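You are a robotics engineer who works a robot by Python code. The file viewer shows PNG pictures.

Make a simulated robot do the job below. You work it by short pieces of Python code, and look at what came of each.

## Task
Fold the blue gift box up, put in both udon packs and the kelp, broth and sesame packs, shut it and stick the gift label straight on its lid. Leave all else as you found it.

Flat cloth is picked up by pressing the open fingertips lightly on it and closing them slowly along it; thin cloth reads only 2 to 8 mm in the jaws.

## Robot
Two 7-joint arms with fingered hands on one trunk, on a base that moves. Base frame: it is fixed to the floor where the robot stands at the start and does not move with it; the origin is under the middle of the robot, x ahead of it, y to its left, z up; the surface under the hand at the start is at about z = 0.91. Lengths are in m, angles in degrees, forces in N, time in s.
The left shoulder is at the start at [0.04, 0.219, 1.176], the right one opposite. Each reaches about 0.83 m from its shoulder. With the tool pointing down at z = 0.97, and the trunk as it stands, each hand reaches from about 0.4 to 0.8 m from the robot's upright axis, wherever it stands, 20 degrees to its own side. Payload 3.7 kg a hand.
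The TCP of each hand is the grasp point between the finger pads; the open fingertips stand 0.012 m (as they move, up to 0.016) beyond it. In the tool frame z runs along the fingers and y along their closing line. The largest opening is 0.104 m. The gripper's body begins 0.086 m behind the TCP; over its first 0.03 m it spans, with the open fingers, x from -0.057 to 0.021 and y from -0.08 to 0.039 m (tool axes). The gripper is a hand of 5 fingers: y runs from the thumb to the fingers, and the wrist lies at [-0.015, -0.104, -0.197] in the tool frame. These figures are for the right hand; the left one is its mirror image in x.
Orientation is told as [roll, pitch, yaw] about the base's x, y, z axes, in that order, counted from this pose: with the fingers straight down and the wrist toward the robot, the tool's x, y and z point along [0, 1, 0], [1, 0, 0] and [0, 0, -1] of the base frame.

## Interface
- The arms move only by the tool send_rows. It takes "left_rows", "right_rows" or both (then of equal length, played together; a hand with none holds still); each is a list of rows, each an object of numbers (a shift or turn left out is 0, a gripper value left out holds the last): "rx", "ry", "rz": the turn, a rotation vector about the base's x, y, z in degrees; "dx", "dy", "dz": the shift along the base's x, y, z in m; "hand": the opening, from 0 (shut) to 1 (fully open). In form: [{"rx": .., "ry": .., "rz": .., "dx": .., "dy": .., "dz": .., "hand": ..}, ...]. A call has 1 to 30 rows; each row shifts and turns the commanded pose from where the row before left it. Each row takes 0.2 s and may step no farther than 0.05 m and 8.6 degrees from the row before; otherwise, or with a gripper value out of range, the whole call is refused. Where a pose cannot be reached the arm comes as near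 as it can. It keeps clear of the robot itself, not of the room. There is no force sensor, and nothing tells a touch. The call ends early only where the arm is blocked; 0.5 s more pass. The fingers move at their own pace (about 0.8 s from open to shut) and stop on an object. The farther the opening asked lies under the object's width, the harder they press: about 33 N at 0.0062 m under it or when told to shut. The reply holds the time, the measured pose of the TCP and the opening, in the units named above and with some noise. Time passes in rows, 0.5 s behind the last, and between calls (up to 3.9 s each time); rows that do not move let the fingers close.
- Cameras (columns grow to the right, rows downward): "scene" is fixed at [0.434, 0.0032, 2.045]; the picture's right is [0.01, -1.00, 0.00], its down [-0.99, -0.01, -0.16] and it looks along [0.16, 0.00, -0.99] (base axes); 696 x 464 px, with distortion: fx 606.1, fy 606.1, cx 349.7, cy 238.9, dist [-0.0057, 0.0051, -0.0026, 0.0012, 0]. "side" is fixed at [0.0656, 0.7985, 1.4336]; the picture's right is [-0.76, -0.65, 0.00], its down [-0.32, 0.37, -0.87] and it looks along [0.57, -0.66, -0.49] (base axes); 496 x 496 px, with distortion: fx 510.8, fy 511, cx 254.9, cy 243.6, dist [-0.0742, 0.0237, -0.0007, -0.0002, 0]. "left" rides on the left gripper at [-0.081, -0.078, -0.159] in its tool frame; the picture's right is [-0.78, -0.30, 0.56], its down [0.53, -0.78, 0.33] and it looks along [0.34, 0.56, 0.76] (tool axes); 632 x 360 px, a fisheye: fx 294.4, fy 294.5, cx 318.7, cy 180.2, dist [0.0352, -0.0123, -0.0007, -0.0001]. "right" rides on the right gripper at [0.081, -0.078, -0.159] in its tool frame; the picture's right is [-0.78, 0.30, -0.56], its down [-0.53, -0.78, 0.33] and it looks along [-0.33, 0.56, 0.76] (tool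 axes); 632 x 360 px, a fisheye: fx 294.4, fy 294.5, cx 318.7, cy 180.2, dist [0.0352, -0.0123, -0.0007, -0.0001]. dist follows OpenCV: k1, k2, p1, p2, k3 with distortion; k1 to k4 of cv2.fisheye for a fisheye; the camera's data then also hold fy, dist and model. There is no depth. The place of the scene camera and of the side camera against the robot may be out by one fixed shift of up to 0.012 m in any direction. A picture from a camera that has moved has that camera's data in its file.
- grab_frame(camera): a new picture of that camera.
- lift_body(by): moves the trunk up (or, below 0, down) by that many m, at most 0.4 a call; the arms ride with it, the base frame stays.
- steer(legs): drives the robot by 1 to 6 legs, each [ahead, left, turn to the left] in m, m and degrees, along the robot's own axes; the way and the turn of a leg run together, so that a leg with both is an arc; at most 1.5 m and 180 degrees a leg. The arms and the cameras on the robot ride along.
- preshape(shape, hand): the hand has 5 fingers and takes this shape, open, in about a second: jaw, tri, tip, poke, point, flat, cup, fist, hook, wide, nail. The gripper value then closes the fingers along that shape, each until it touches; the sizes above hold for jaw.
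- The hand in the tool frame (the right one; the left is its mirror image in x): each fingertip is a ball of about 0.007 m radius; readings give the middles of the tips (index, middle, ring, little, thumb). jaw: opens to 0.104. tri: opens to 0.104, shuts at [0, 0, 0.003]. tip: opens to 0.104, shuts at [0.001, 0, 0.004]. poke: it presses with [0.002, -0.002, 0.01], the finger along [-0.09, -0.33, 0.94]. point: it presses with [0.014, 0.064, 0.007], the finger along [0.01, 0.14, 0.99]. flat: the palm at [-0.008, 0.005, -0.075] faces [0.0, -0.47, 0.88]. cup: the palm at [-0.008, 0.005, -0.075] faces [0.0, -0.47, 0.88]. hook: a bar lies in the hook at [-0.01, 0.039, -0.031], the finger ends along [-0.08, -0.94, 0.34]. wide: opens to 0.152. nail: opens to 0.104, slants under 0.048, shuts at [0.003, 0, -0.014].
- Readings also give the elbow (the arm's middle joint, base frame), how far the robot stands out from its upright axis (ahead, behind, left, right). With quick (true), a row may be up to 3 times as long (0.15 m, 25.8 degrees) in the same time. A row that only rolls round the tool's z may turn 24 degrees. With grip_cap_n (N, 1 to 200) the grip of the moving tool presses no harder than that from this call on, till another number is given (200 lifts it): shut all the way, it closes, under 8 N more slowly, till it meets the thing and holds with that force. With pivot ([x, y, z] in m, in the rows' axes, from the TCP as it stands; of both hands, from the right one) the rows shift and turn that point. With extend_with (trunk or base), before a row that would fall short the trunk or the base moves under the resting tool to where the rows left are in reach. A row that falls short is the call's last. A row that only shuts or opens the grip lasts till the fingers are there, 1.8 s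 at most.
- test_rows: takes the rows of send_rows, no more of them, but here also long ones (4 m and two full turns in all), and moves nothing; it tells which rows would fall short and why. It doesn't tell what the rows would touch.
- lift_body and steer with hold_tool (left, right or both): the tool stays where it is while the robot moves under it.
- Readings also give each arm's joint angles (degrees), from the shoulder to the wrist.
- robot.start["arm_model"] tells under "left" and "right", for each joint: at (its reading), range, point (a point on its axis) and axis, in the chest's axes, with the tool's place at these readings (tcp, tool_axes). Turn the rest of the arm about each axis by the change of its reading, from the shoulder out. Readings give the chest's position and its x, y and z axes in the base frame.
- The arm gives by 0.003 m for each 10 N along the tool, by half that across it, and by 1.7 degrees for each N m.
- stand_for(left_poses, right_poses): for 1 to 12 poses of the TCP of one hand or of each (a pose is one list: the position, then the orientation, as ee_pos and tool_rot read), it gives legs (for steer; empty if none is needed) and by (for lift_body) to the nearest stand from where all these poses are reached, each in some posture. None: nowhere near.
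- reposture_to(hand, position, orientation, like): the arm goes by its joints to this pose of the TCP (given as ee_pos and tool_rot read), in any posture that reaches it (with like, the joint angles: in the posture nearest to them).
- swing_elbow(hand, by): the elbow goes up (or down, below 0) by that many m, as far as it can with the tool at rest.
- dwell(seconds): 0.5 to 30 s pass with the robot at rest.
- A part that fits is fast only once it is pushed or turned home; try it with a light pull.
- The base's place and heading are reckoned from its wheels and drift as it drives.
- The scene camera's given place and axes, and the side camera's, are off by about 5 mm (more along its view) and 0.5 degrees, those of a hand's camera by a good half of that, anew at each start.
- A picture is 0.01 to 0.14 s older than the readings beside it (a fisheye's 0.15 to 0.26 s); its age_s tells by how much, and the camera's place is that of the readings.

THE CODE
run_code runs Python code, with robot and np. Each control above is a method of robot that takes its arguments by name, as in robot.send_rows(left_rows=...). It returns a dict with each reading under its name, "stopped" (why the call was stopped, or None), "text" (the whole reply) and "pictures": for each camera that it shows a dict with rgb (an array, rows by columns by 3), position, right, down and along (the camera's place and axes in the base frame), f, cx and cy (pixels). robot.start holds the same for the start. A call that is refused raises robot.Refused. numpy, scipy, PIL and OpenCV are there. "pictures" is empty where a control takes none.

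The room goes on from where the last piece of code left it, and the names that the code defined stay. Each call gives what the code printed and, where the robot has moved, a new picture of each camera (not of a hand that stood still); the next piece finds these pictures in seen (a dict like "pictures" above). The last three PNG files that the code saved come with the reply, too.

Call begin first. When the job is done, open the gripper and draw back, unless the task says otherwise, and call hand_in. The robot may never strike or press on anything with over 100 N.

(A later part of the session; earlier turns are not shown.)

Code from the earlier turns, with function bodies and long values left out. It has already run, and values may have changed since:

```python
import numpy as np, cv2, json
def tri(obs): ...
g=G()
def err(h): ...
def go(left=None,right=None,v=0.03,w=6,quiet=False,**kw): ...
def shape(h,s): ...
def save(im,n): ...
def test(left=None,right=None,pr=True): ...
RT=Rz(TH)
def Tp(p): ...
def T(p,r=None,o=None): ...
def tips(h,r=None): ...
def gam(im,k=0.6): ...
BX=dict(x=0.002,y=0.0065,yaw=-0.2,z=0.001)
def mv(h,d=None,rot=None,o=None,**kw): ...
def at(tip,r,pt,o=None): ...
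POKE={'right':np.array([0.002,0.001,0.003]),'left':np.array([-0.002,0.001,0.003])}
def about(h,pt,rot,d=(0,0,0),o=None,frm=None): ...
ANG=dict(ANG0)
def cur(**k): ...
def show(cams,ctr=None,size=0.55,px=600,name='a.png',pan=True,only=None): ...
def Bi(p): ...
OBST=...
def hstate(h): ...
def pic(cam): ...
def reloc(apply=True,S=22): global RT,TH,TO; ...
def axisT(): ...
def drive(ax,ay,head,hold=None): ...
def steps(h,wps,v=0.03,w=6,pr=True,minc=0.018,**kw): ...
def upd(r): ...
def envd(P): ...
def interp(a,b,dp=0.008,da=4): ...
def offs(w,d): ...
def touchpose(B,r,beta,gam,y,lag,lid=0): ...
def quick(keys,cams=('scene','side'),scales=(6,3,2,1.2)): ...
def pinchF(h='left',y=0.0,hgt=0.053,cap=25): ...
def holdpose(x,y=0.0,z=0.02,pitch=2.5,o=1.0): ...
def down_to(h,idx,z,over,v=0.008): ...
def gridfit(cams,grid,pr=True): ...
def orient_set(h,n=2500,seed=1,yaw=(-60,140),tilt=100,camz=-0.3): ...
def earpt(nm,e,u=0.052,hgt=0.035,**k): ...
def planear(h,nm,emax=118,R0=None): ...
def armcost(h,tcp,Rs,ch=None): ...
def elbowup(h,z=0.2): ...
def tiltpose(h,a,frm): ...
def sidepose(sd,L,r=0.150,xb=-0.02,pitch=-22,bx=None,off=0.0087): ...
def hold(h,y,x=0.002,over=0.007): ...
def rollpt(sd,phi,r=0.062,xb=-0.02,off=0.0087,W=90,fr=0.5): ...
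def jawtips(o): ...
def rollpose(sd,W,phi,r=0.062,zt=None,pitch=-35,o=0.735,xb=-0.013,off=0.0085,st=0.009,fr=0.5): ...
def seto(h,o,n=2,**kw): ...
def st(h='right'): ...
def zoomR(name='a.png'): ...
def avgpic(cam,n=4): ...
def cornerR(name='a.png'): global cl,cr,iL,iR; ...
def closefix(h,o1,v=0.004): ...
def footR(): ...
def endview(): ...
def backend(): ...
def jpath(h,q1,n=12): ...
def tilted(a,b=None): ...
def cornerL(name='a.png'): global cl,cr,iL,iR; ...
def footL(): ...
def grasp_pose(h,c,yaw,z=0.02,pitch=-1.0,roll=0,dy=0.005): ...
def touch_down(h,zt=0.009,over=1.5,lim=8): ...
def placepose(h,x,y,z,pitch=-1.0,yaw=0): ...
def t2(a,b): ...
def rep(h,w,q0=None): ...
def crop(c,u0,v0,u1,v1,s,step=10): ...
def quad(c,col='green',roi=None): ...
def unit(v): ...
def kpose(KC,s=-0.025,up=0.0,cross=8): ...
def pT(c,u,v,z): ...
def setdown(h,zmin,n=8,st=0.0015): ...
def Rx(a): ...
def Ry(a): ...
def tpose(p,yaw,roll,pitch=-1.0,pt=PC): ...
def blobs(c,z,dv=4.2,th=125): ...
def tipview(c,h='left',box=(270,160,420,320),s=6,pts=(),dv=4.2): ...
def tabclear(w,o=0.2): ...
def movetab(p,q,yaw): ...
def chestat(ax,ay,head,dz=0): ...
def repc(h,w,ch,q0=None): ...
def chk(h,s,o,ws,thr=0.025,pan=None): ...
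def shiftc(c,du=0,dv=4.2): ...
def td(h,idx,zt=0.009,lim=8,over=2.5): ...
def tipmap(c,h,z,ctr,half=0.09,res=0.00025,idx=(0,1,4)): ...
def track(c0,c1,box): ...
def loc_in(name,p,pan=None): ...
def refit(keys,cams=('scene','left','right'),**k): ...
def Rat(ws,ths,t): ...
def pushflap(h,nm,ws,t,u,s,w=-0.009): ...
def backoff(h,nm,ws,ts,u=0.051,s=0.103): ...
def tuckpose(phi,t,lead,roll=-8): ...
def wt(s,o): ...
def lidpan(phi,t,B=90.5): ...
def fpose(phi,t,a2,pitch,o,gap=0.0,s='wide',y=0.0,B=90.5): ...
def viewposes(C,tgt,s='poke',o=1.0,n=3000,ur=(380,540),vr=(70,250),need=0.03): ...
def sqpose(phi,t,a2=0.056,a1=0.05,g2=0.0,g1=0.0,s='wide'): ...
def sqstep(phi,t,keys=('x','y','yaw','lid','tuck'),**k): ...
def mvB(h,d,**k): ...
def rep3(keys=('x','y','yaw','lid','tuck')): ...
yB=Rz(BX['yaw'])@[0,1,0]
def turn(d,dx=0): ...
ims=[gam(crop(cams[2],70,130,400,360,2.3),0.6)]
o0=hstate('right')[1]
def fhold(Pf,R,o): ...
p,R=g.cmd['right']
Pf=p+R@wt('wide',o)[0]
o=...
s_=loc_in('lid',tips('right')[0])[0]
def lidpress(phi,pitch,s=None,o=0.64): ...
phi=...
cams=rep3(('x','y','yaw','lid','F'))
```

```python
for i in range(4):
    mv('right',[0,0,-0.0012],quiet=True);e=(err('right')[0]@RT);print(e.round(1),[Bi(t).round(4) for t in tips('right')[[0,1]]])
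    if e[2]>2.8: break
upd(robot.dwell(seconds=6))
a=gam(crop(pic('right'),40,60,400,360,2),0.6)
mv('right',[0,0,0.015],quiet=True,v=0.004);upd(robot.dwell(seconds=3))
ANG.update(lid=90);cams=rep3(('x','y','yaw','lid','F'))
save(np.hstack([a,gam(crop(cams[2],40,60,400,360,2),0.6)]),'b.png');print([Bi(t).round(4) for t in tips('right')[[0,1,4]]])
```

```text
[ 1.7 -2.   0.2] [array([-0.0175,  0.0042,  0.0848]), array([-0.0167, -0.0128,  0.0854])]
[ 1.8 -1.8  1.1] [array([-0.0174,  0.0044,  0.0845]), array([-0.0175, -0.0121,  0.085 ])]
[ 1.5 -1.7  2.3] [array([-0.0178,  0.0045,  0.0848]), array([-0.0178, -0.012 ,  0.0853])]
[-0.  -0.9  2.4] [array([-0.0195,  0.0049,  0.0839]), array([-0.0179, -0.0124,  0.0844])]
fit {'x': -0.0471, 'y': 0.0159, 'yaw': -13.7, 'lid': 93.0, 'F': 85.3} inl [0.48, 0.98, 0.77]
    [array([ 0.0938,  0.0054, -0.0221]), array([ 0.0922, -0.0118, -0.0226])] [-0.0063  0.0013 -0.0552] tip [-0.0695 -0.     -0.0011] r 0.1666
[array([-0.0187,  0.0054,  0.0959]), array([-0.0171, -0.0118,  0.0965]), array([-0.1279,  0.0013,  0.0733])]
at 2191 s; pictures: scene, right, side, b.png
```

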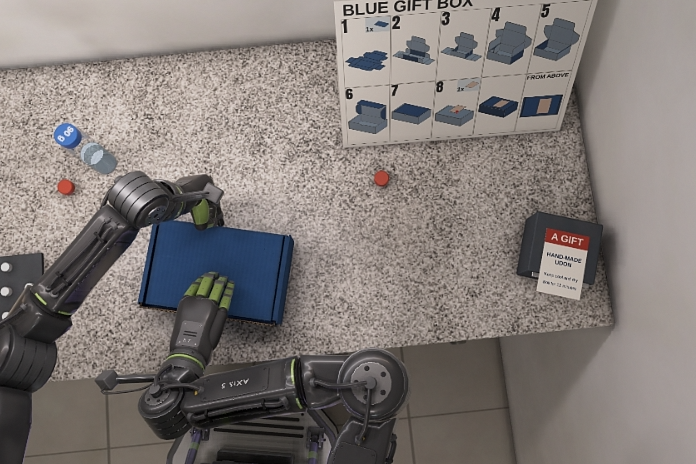

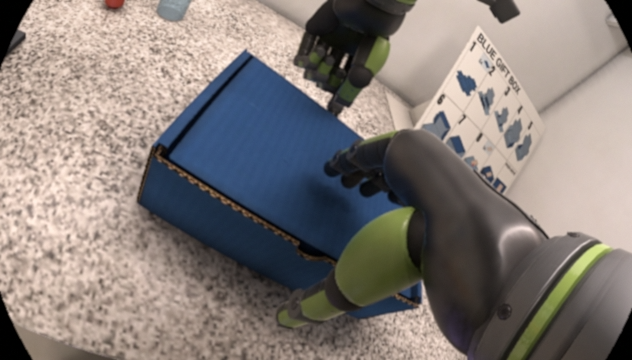

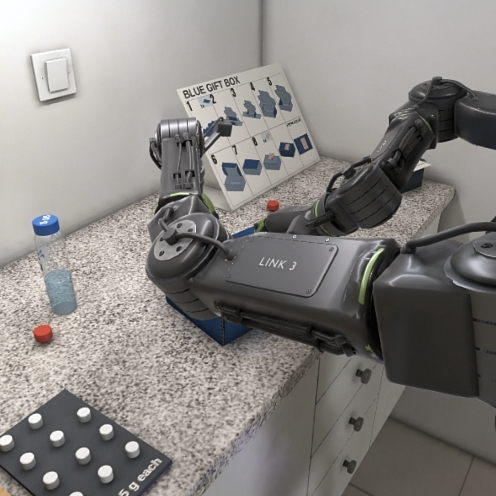

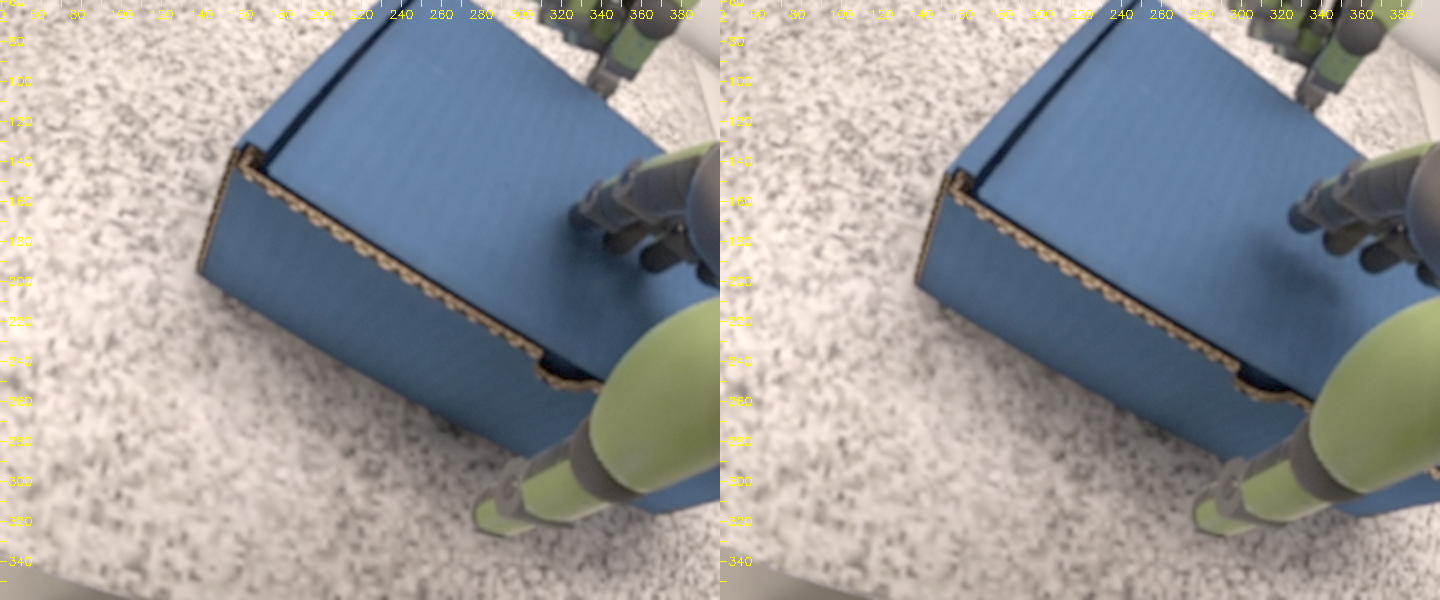

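```python
o=hstate('right')[1];p,R=g.cmd['right'];Pf=p+R@wt('wide',o)[0]
go(right=about('right',Tp(Pf),-9*yB,d=[0,0,0.002]),v=0.006,w=4,quiet=True)
th=Bi(tips('right')[4]);print(th.round(4),[Bi(t).round(4) for t in tips('right')[:2]])
mvB('right',[-0.095-th[0],0,0],quiet=True,v=0.006)
e0=(err('right')[0]@RT)
for i in range(5):
    mvB('right',[0.0022,0,0],quiet=True);e=(err('right')[0]@RT)-e0;th=Bi(tips('right')[4]);print(th.round(4),e.round(1),Bi(tips('left')[0]).round(4))
    if th[0]>-0.0865 or e[0]<-2: break
upd(robot.dwell(seconds=3))
cams=rep3(('x','y','yaw','lid','F'));a=gam(crop(cams[2],40,60,400,360,2),0.6)
mvB('right',[-0.015,0,0],quiet=True,v=0.004);upd(robot.dwell(seconds=2))
cams=rep3(('x','y','yaw','lid','F'))
save(np.hstack([a,gam(crop(cams[2],40,60,400,360,2),0.6)]),'b.png')
```

```text
[-0.1234  0.0013  0.0598] [array([-0.0191,  0.005 ,  0.0992]), array([-0.0176, -0.0122,  0.1   ])]
[-0.0938  0.0006  0.0587] [-2.3  1.2  0. ] [0.0849 0.0036 0.0672]
fit {'x': -0.047, 'y': 0.0158, 'yaw': -13.8, 'lid': 92.3, 'F': 86.1} inl [0.47, 0.99, 0.87]
    [array([ 0.0651,  0.0044, -0.0216]), array([ 0.0636, -0.0128, -0.0223])] [ 0.0127  0.0005 -0.0222] tip [-0.0705  0.      0.0008] r 0.1666
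fit {'x': -0.0469, 'y': 0.0161, 'yaw': -13.8, 'lid': 92.5, 'F': 85.3} inl [0.45, 0.98, 0.87]
    [array([ 0.0779,  0.0057, -0.0228]), array([ 0.0764, -0.0115, -0.0235])] [ 0.0111  0.0019 -0.0351] tip [-0.0703 -0.      0.0003] r 0.1666
at 2200 s; pictures: scene, right, side, b.png
```

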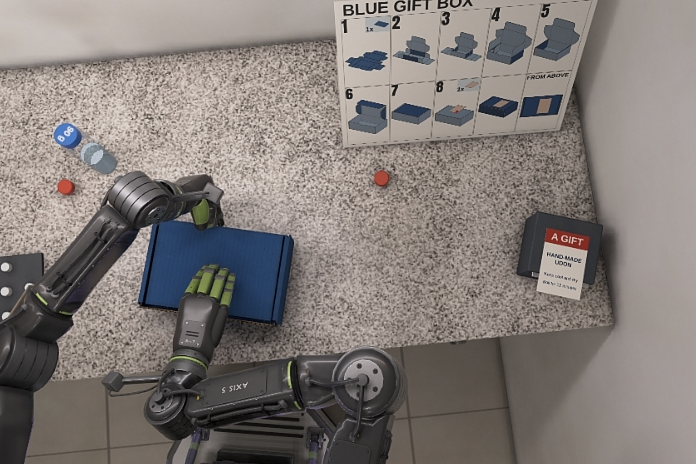

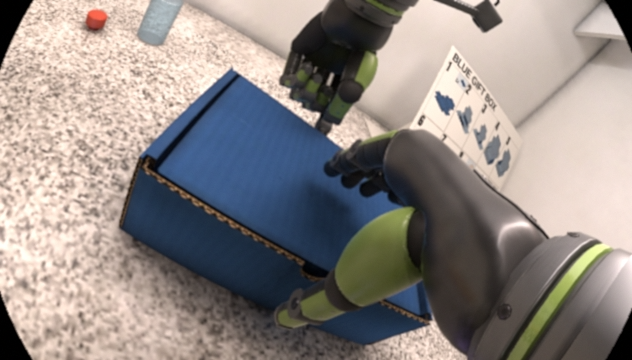

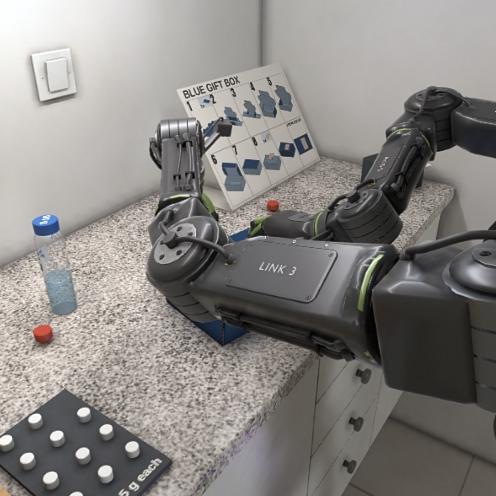

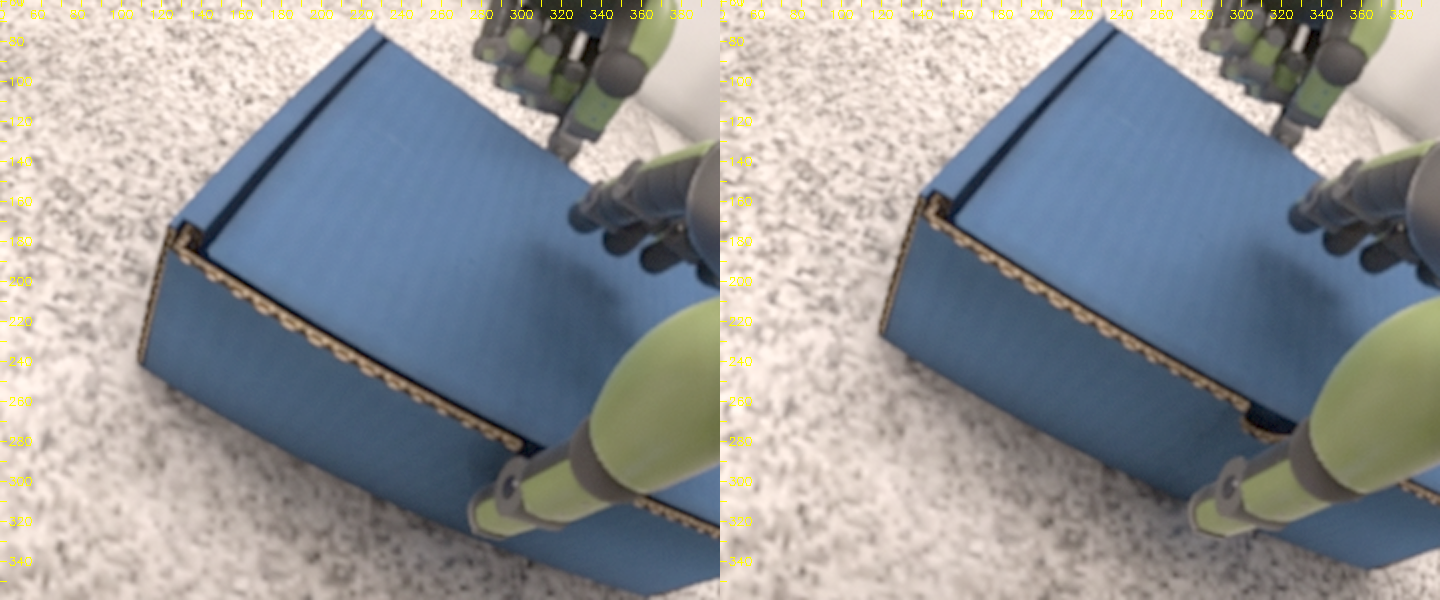

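```python
th=Bi(tips('right')[4]);mvB('right',[-0.093-th[0],0,0],quiet=True,v=0.006)
for i in range(5):
    mvB('right',[0.002,0,0],quiet=True);th=Bi(tips('right')[4]);cams=rep3(('x','y','yaw','lid','F'));print(th.round(4),(err('right')[0]@RT).round(1),(err('left')[0]@RT).round(1))
    if th[0]>-0.0845 or ANG['F']>89.5: break
upd(robot.dwell(seconds=3))
a=gam(crop(pic('right'),40,60,400,360,2),0.6)
mvB('right',[-0.018,0,0],quiet=True,v=0.004);upd(robot.dwell(seconds=2))
cams=rep3(('x','y','yaw','lid','F'))
save(np.hstack([a,gam(crop(cams[2],40,60,400,360,2),0.6)]),'b.png')
```

```text
fit {'x': -0.0468, 'y': 0.016, 'yaw': -13.8, 'lid': 92.1, 'F': 86.3} inl [0.45, 0.98, 0.82]
    [array([ 0.063 ,  0.0046, -0.0209]), array([ 0.0614, -0.0127, -0.0216])] [ 0.0137  0.0006 -0.02  ] tip [-0.0707 -0.      0.0012] r 0.1666
[-0.0918  0.0006  0.0582] [ 0.3 -1.2 -0.5] [-1.3  0.4  0. ]
fit {'x': -0.0466, 'y': 0.0156, 'yaw': -14.0, 'lid': 92.0, 'F': 86.5} inl [0.45, 0.98, 0.8]
    [array([ 0.0623,  0.0039, -0.0215]), array([ 0.0607, -0.0133, -0.0222])] [ 0.0133 -0.0004 -0.0192] tip [-0.0709  0.      0.0015] r 0.1666
[-0.0908 -0.0004  0.0589] [-0.9 -1.9  0.2] [-1.3  0.4  0. ]
fit {'x': -0.047, 'y': 0.0158, 'yaw': -13.7, 'lid': 93.2, 'F': 85.2} inl [0.48, 0.99, 0.77]
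    [array([ 0.0586,  0.0045, -0.0219]), array([ 0.0571, -0.0127, -0.0226])] [ 0.01   -0.0009 -0.0168] tip [-0.0693 -0.     -0.0014] r 0.1666
[-0.0889 -0.0012  0.059 ] [ 0.1 -1.3 -0.3] [-1.3  0.5  0.1]
fit {'x': -0.0465, 'y': 0.0158, 'yaw': -13.7, 'lid': 92.9, 'F': 85.4} inl [0.46, 0.98, 0.76]
    [array([ 0.0563,  0.0054, -0.0229]), array([ 0.0548, -0.0118, -0.0236])] [ 0.0088  0.0001 -0.0152] tip [-0.0696 -0.     -0.0008] r 0.1666
[-0.0865  0.0002  0.061 ] [ 1.2 -0.6  1. ] [-1.5  0.4  0.2]
fit {'x': -0.0449, 'y': 0.0151, 'yaw': -13.2, 'lid': 93.2, 'F': 81.4} inl [0.47, 0.99, 0.67]
    [array([ 0.0559,  0.0053, -0.0228]), array([ 0.0546, -0.0119, -0.0235])] [ 0.0085  0.0015 -0.0118] tip [-0.0692  0.     -0.0015] r 0.1666
[-0.082   0.0005  0.0607] [ 1.  -0.8  0.6] [ 0.5 -0.5  1.2]
fit {'x': -0.0465, 'y': 0.0155, 'yaw': -13.2, 'lid': 92.6, 'F': 82.3} inl [0.45, 0.95, 0.64]
    [array([ 0.0733,  0.0044, -0.0233]), array([ 0.0719, -0.0128, -0.024 ])] [ 0.0099 -0.0005 -0.0311] tip [-0.0701 -0.      0.0001] r 0.1666
at 2215 s; pictures: scene, right, side, b.png
```

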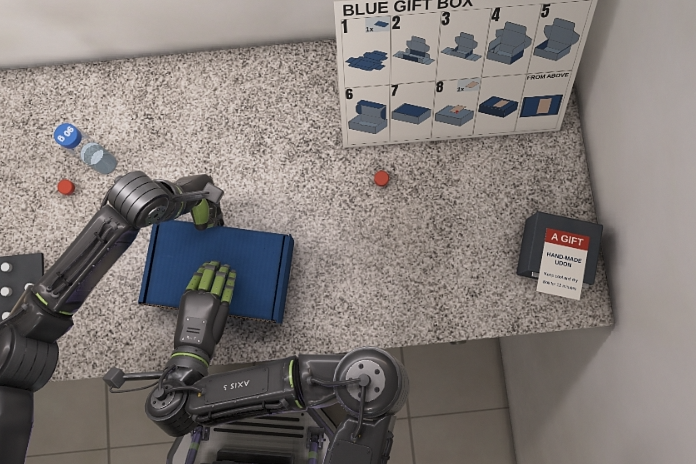

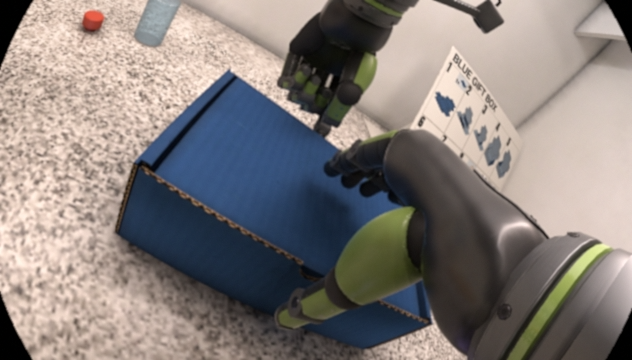

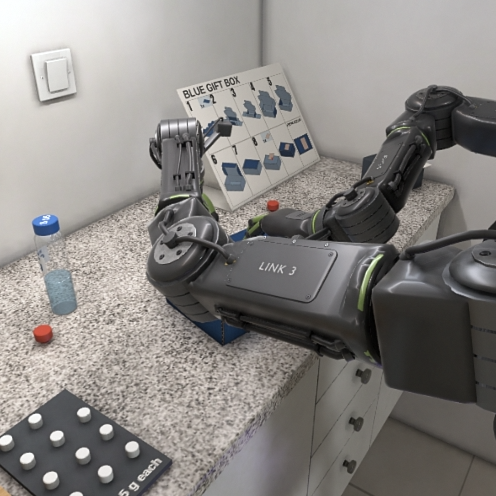

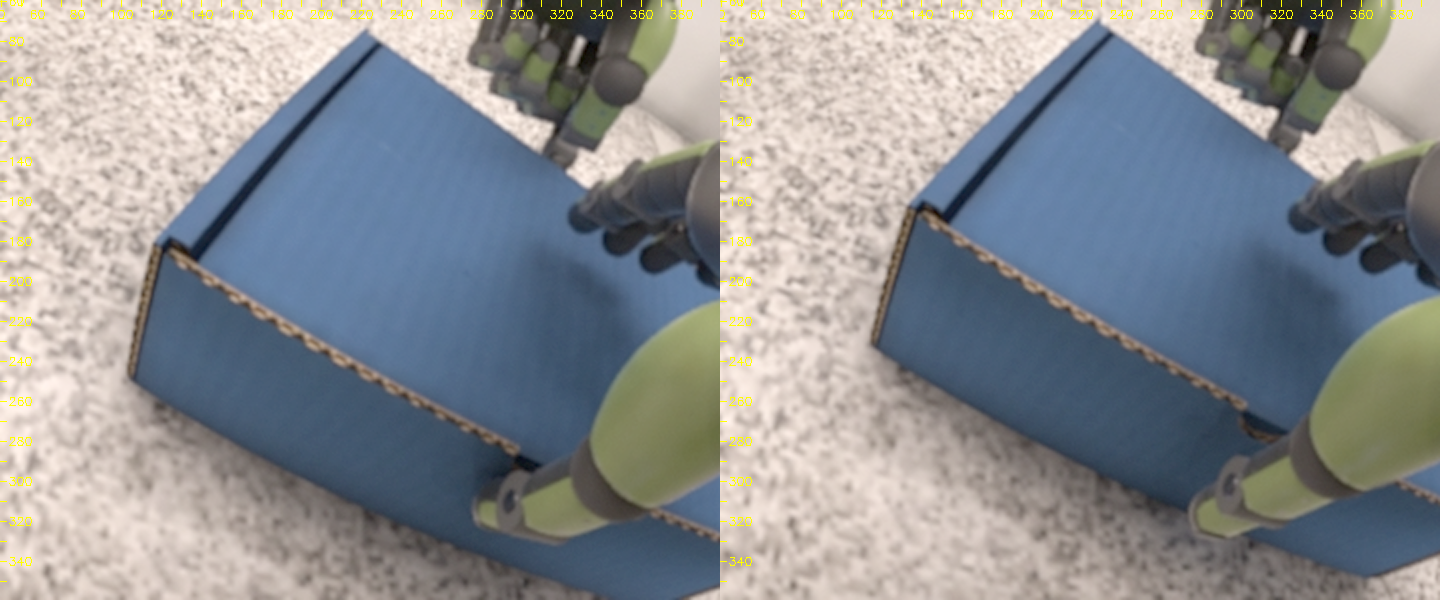

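```python
ANG.update(F=90.5,lid=92,tuck=89)
mvB('right',[-0.01,0,0.06],quiet=True,v=0.015)
mvB('left',[0.012,0,0],quiet=True,v=0.01);mv('left',[0,0.02,0.08],quiet=True,v=0.02)
steps('left',[at(POKE['left'],[-20,5,-20],[-0.02,0.26,0.2])],pr=False)
steps('right',[T([-0.06,-0.15,0.2],[0,-10,0],None)],pr=False)
shape('right','jaw')
cams=refit(['x','y','yaw'],cams=('scene','side','left','right'));show(cams,ctr=(BX['x'],BX['y'],0.05),size=0.4,pan=False)
cc=avgpic('scene',4);save(crop(cc,490,190,630,330,6),'b.png')
cs=avgpic('side',4);save(crop(cs,345,130,455,210,8),'c.png')
```

```text
fit {'x': -0.0476, 'y': 0.0166, 'yaw': -13.3} inl [0.52, 0.87, 0.45, 0.86]
at 2224 s; pictures: scene, right, left, side, a.png, b.png, c.png
```

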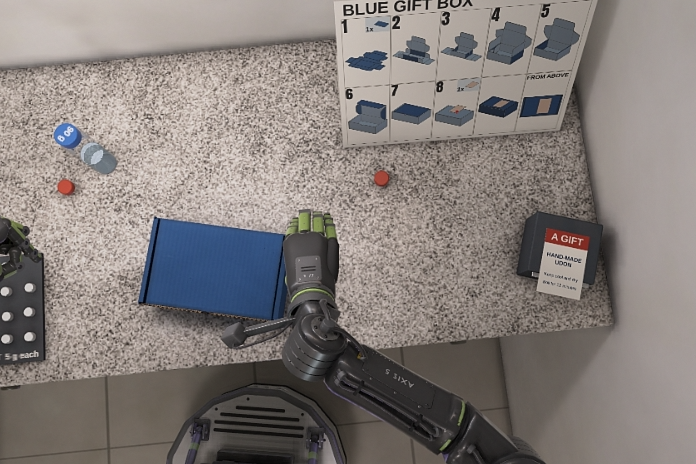

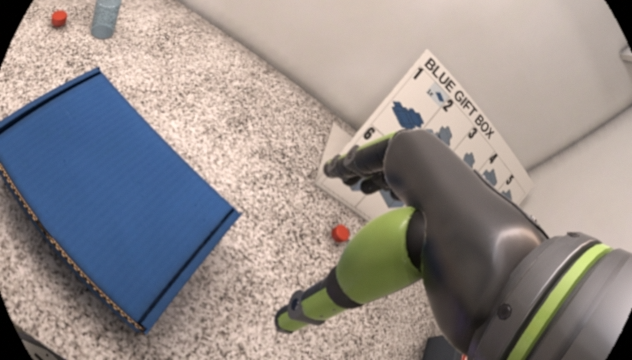

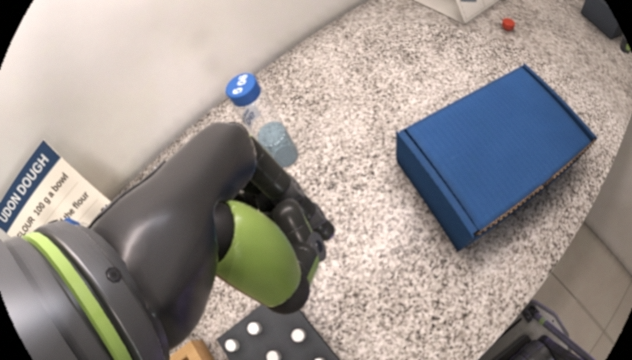

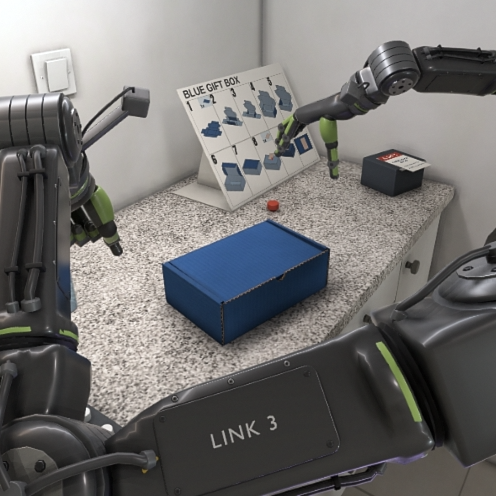

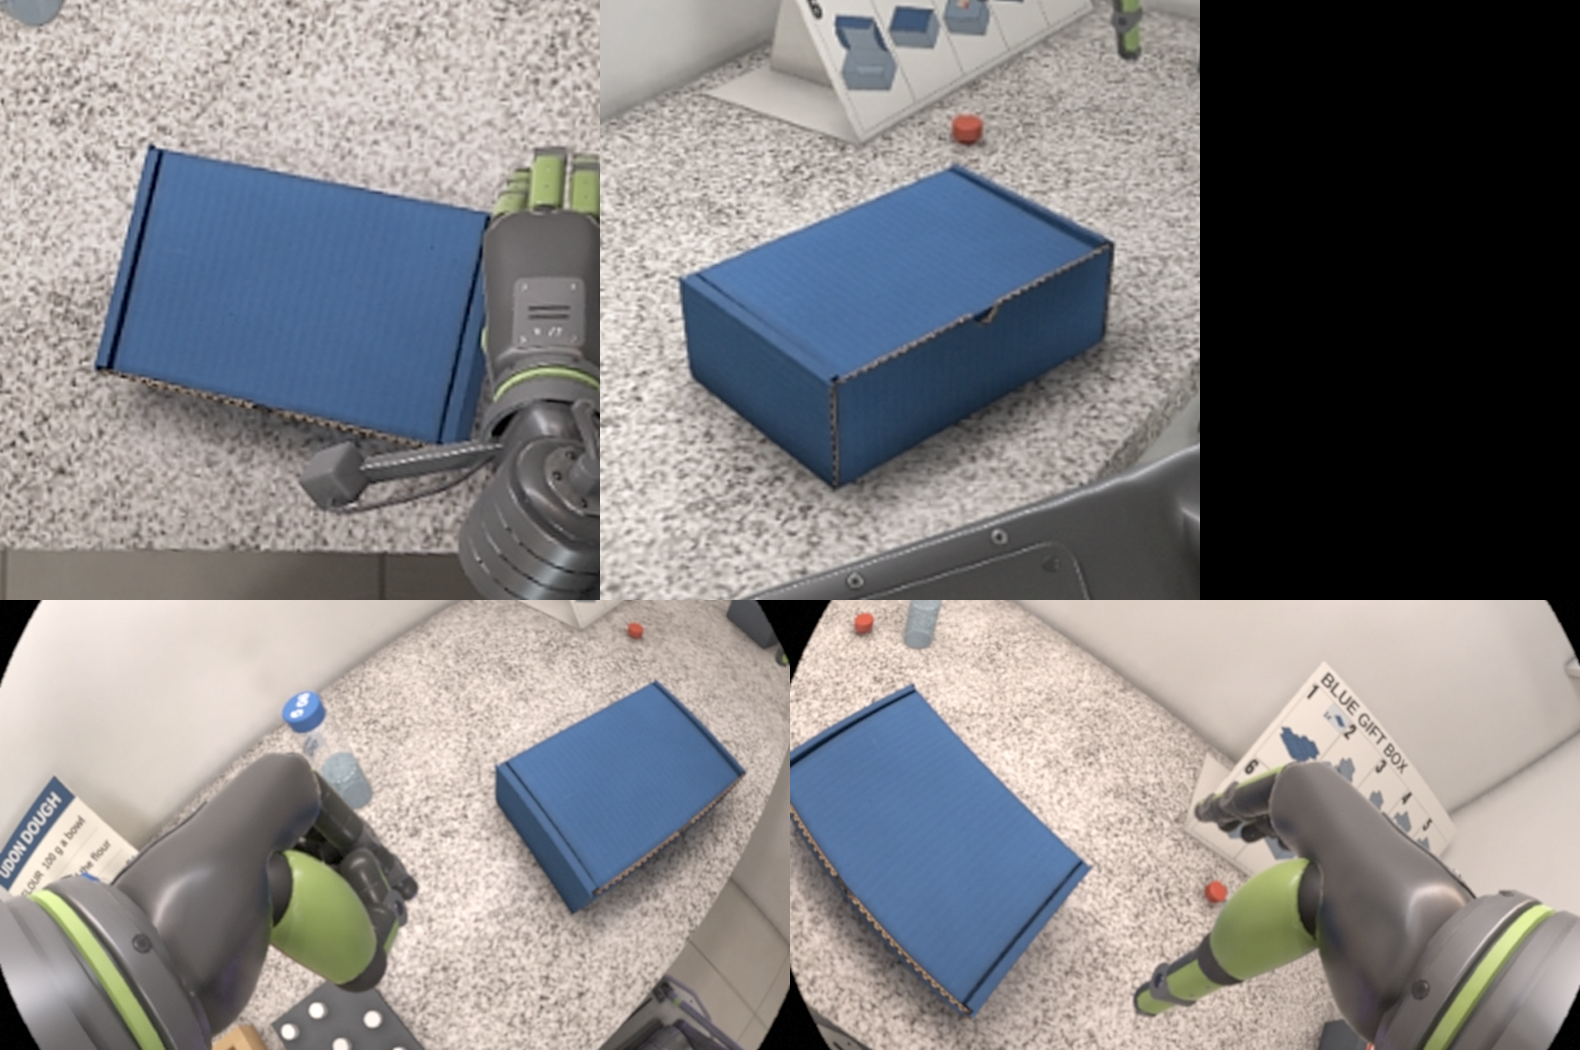

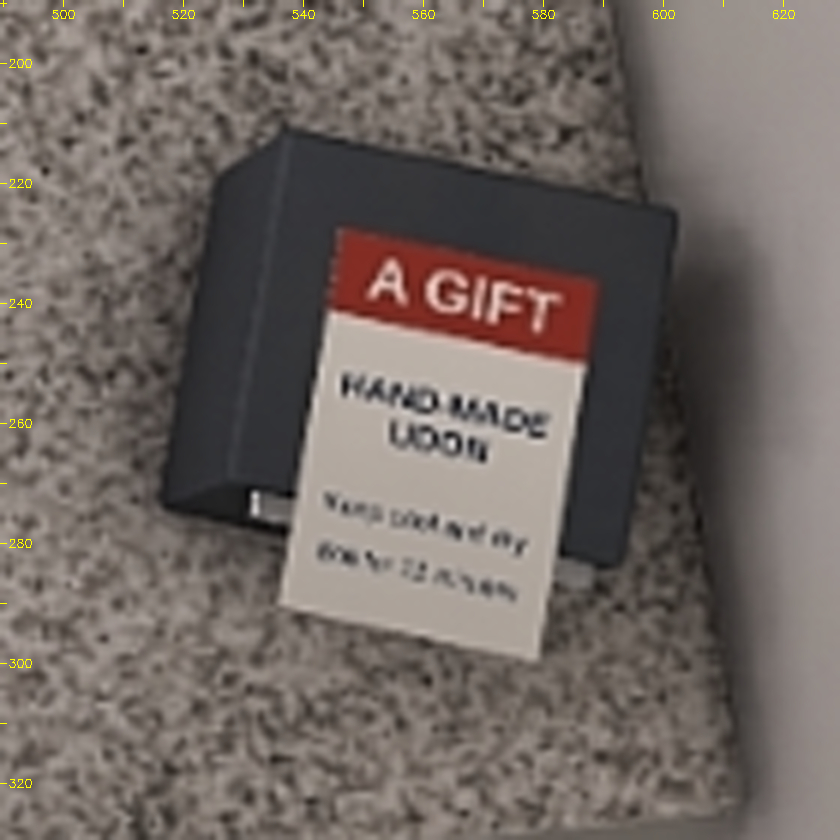

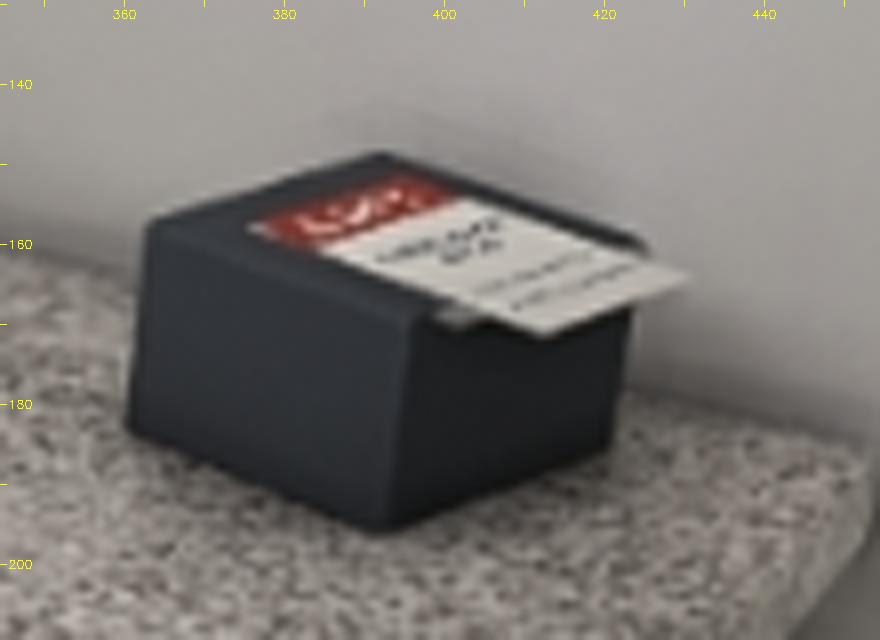

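```python
steps('right',[T([-0.10,-0.25,0.22],[0,-10,0],None)],pr=False)
drive(-0.64,0.0,-2);reloc();print(axisT(),Tp(g.last['left_ee_pos']),Tp(g.last['right_ee_pos']))
w=T([-0.10,-0.56,0.20],[0,-20,-18],None);print(repc('right',w,None));test(right=[w])
```

```text
axis (array([-0.642 ,  0.0029]), np.float64(-2.1426968939519595)) {'left': array([-0.4125,  0.4674,  0.2344]), 'right': array([-0.4888, -0.5121,  0.3393])}
reloc n 331 inl 184 shift mm [0.6156 0.0489] deg 0.13387310633412325 spread [0.1746 0.2334]
(array([-0.6426,  0.0043]), np.float64(-2.2765700002860827)) [-0.1314  0.237   0.2035] [-0.1419 -0.284   0.2194]
(array([ 95.,  81., -89.,  89.,  62., -44.,  34.]), 0.0, 'E', array([-0.554, -0.53 ,  0.322]), 'W', array([-0.262, -0.523,  0.35 ]), {})
every row is in reach
right fingertips at the last pose, as now bent (base frame): [[0.621, -0.328, 1.125], [0.622, -0.346, 1.127], [0.618, -0.362, 1.131], [0.606, -0.375, 1.148], [0.514, -0.312, 1.088]]
at 2232 s; pictures: scene, right, left, side
```

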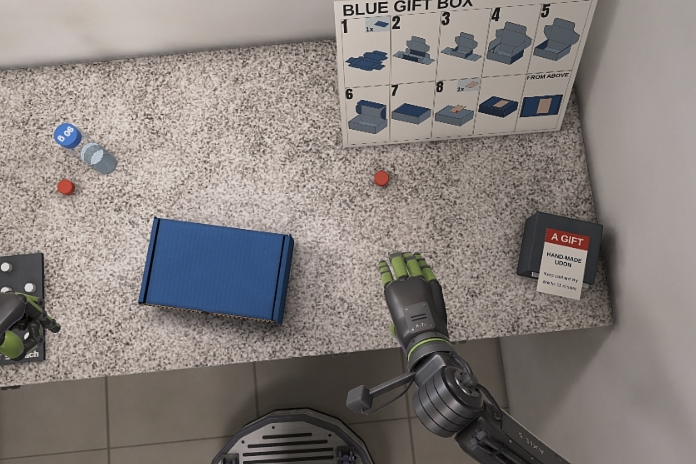

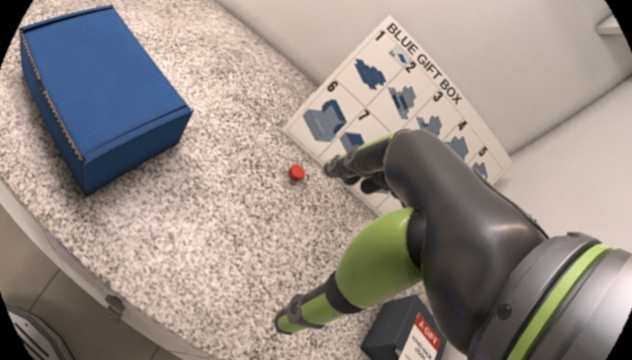

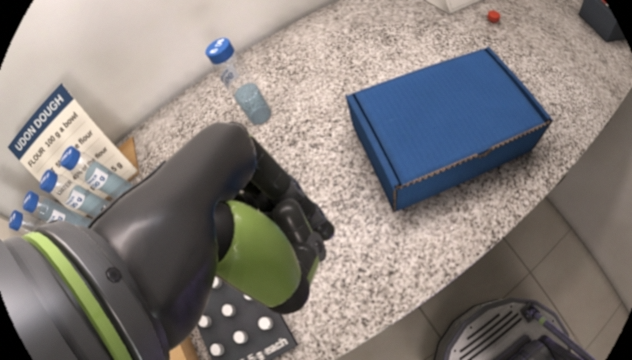

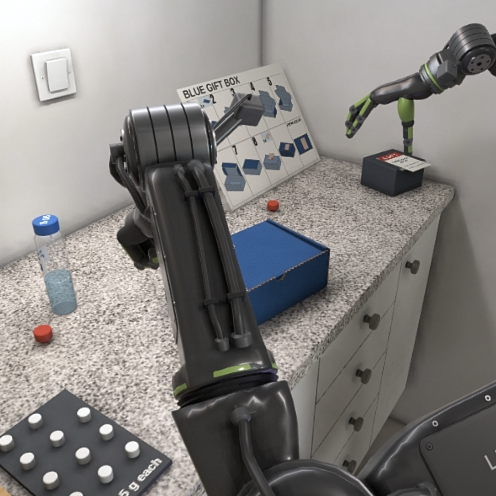

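```python
import inspect
print(OBST)
cs=avgpic('scene');cd=avgpic('side')
save(np.hstack([crop(cs,500,190,640,330,5),crop(cd,340,110,480,250,5)]),'a.png')
save(cs['rgb'],'b.png');save(cd['rgb'],'c.png')
```

```text
{'bottle': ([0.188, 0.225, 0], [0.188, 0.225, 0.165], 0.022), 'stand': ([-0.04, -0.64, 0.03], [-0.09, -0.65, 0.05], 0.085), 'capL': ([0.148, 0.302, 0], [0.148, 0.302, 0.008], 0.017), 'capR': ([0.104, -0.298, 0], [0.104, -0.298, 0.008], 0.017), 'tray0': ([-0.15, 0.375, 0], [0.01, 0.375, 0], 0.027), 'tray1': ([-0.15, 0.415, 0], [0.01, 0.415, 0], 0.027), 'tray2': ([-0.15, 0.455, 0], [0.01, 0.455, 0], 0.027), 'block0': ([-0.15, 0.55, 0], [0.03, 0.55, 0], 0.06), 'block1': ([-0.15, 0.63, 0], [0.03, 0.63, 0], 0.06), 'block2': ([-0.15, 0.71, 0], [0.03, 0.71, 0], 0.06), 'bot0': ([0.225, 0.538, 0], [0.225, 0.538, 0.165], 0.022), 'bot1': ([0.225, 0.608, 0], [0.225, 0.608, 0.165], 0.022), 'bot2': ([0.225, 0.68, 0], [0.225, 0.68, 0.165], 0.022), 'bot3': ([0.225, 0.75, 0], [0.225, 0.75, 0.165], 0.022), 'card2': ([0.252, 0.507, 0.01], [0.346, 0.507, 0.227], 0.005), 'card2b': ([0.252, 0.515, 0.005], [0.374, 0.515, 0.005], 0.012), 'capL2': ([0.092, 0.518, 0], [0.092, 0.518, 0.008], 0.017)}
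at 2238 s; pictures: a.png, b.png, c.png
```

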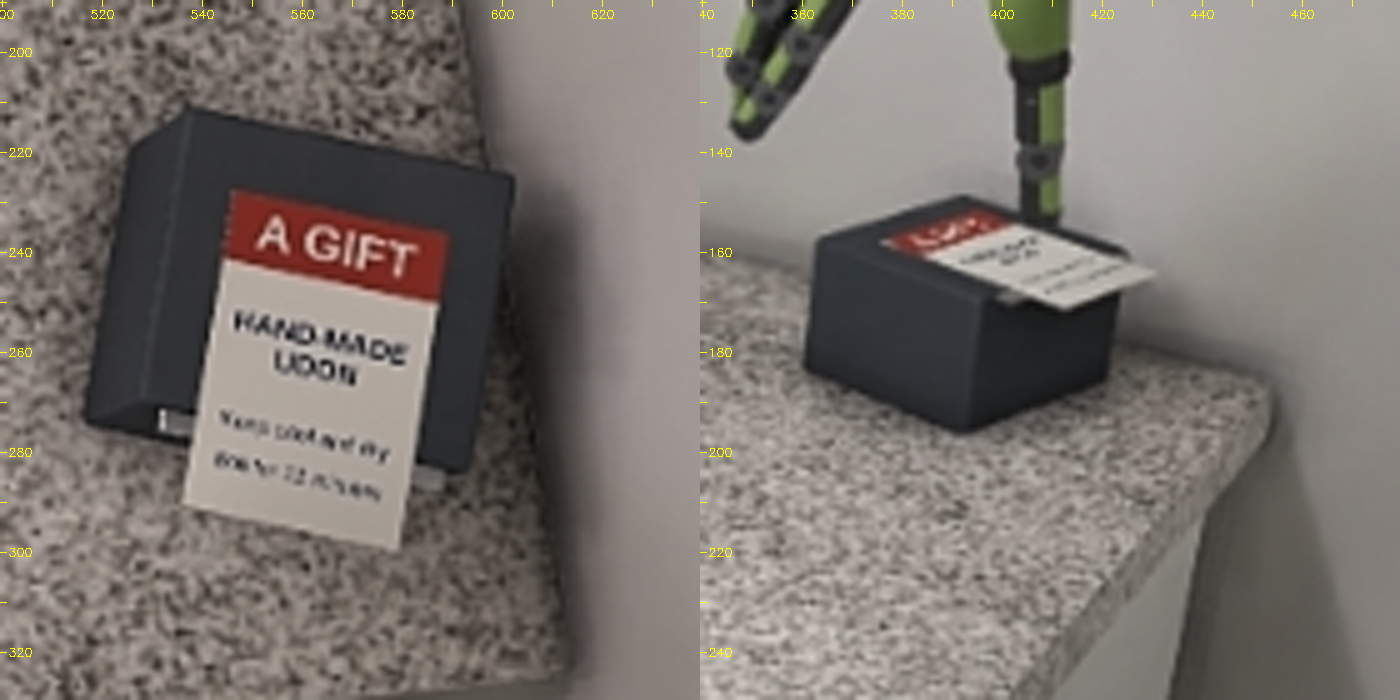

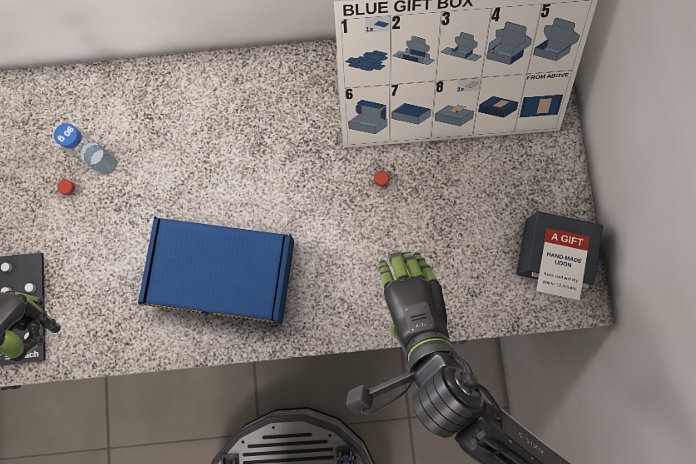

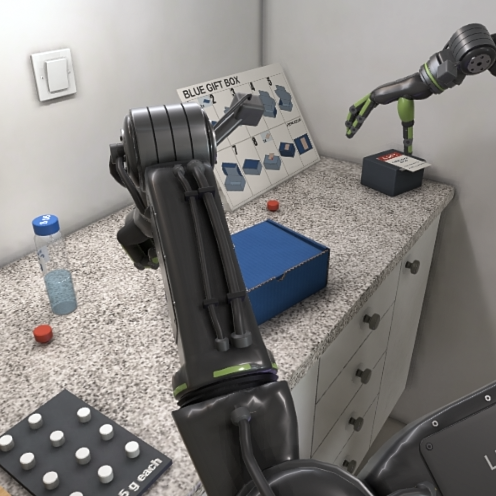

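```python
for nm,a,b in [('FL',(545.5,227.3),(375.5,157.5)),('FR',(589.2,236),(398,151)),('NR',(579.3,299),(431,163.5)),('NL',(535.8,290),(412.5,171.3))]:
    p,e=tri([(cs,*a),(cd,*b)]);print(nm,Tp(p).round(4),e)
w=T([-0.10,-0.56,0.20],[0,-20,-18])
chk('right','jaw',1.0,[w],pan=cur())
save(crop(cs,420,60,590,140,8),'a.png')
```

```text
FL [-0.0351 -0.5724  0.0763] [0.0003, 0.0003]
FR [-0.0629 -0.6465  0.0786] [0.0038, 0.0038]
NR [-0.1665 -0.6104  0.0774] [0.0001, 0.0001]
NL [-0.1434 -0.5393  0.0744] [0.0005, 0.0005]
(array([ 95.,  81., -89.,  89.,  62., -44.,  34.]), 0.0, 'E', array([-0.554, -0.53 ,  0.322]), 'W', array([-0.262, -0.523,  0.35 ]), {})
{}
every row is in reach
right fingertips at the last pose, as now bent (base frame): [[0.621, -0.328, 1.125], [0.622, -0.346, 1.127], [0.618, -0.362, 1.131], [0.606, -0.375, 1.148], [0.514, -0.312, 1.08
at 2240 s; pictures: scene, side, a.png
```

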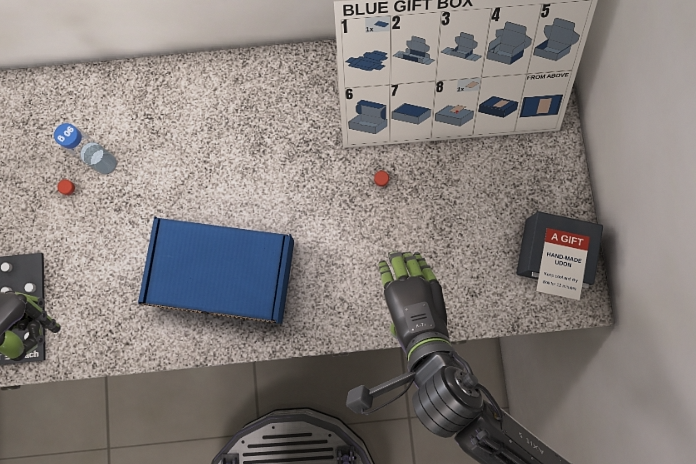

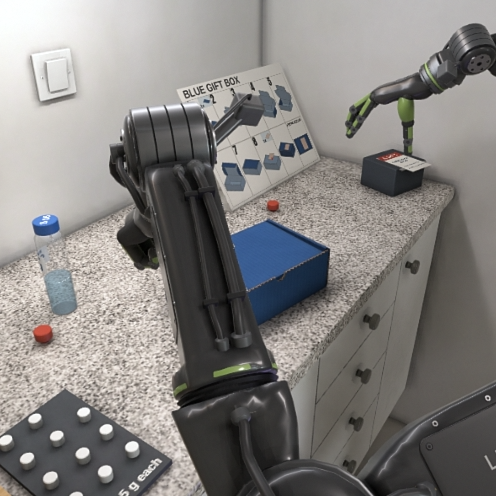

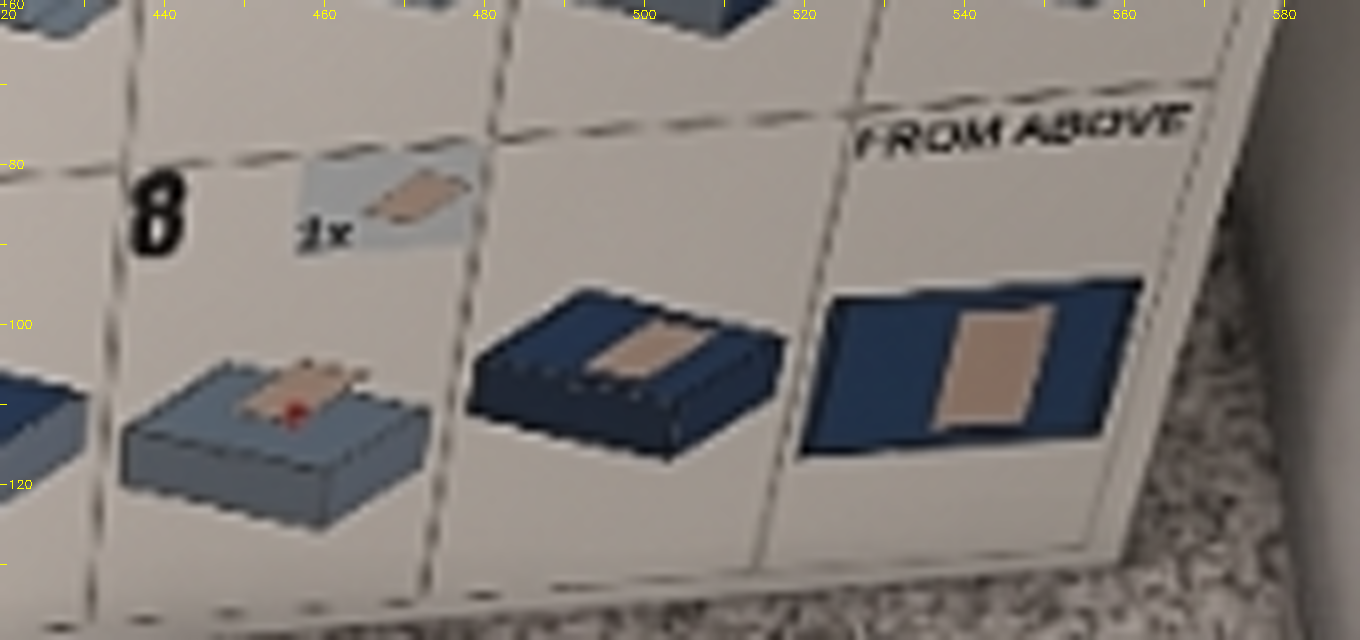

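```python
steps('right',[T([-0.12,-0.42,0.21],[0,-15,-15]),w],v=0.03)
cr1=avgpic('right',3)
save(gam(cv2.resize(cr1['rgb'],None,fx=2,fy=2,interpolation=cv2.INTER_CUBIC),0.8),'a.png')
```

```text
[ 95.  77. -85. 110.  55. -64.  52.] [-0.53 -0.53  0.33] (np.float64(0.324), np.float64(0.12)) [1.4 0.5 1.2] [-0.2  0.  -0. ]
[ 90.  82. -83.  89.  62. -45.  34.] [-0.56 -0.53  0.32] (np.float64(0.3), np.float64(0.114)) [0.5 0.5 0.1] [ 0.3 -0.1 -0.1]
at 2249 s; pictures: scene, right, side, a.png
```

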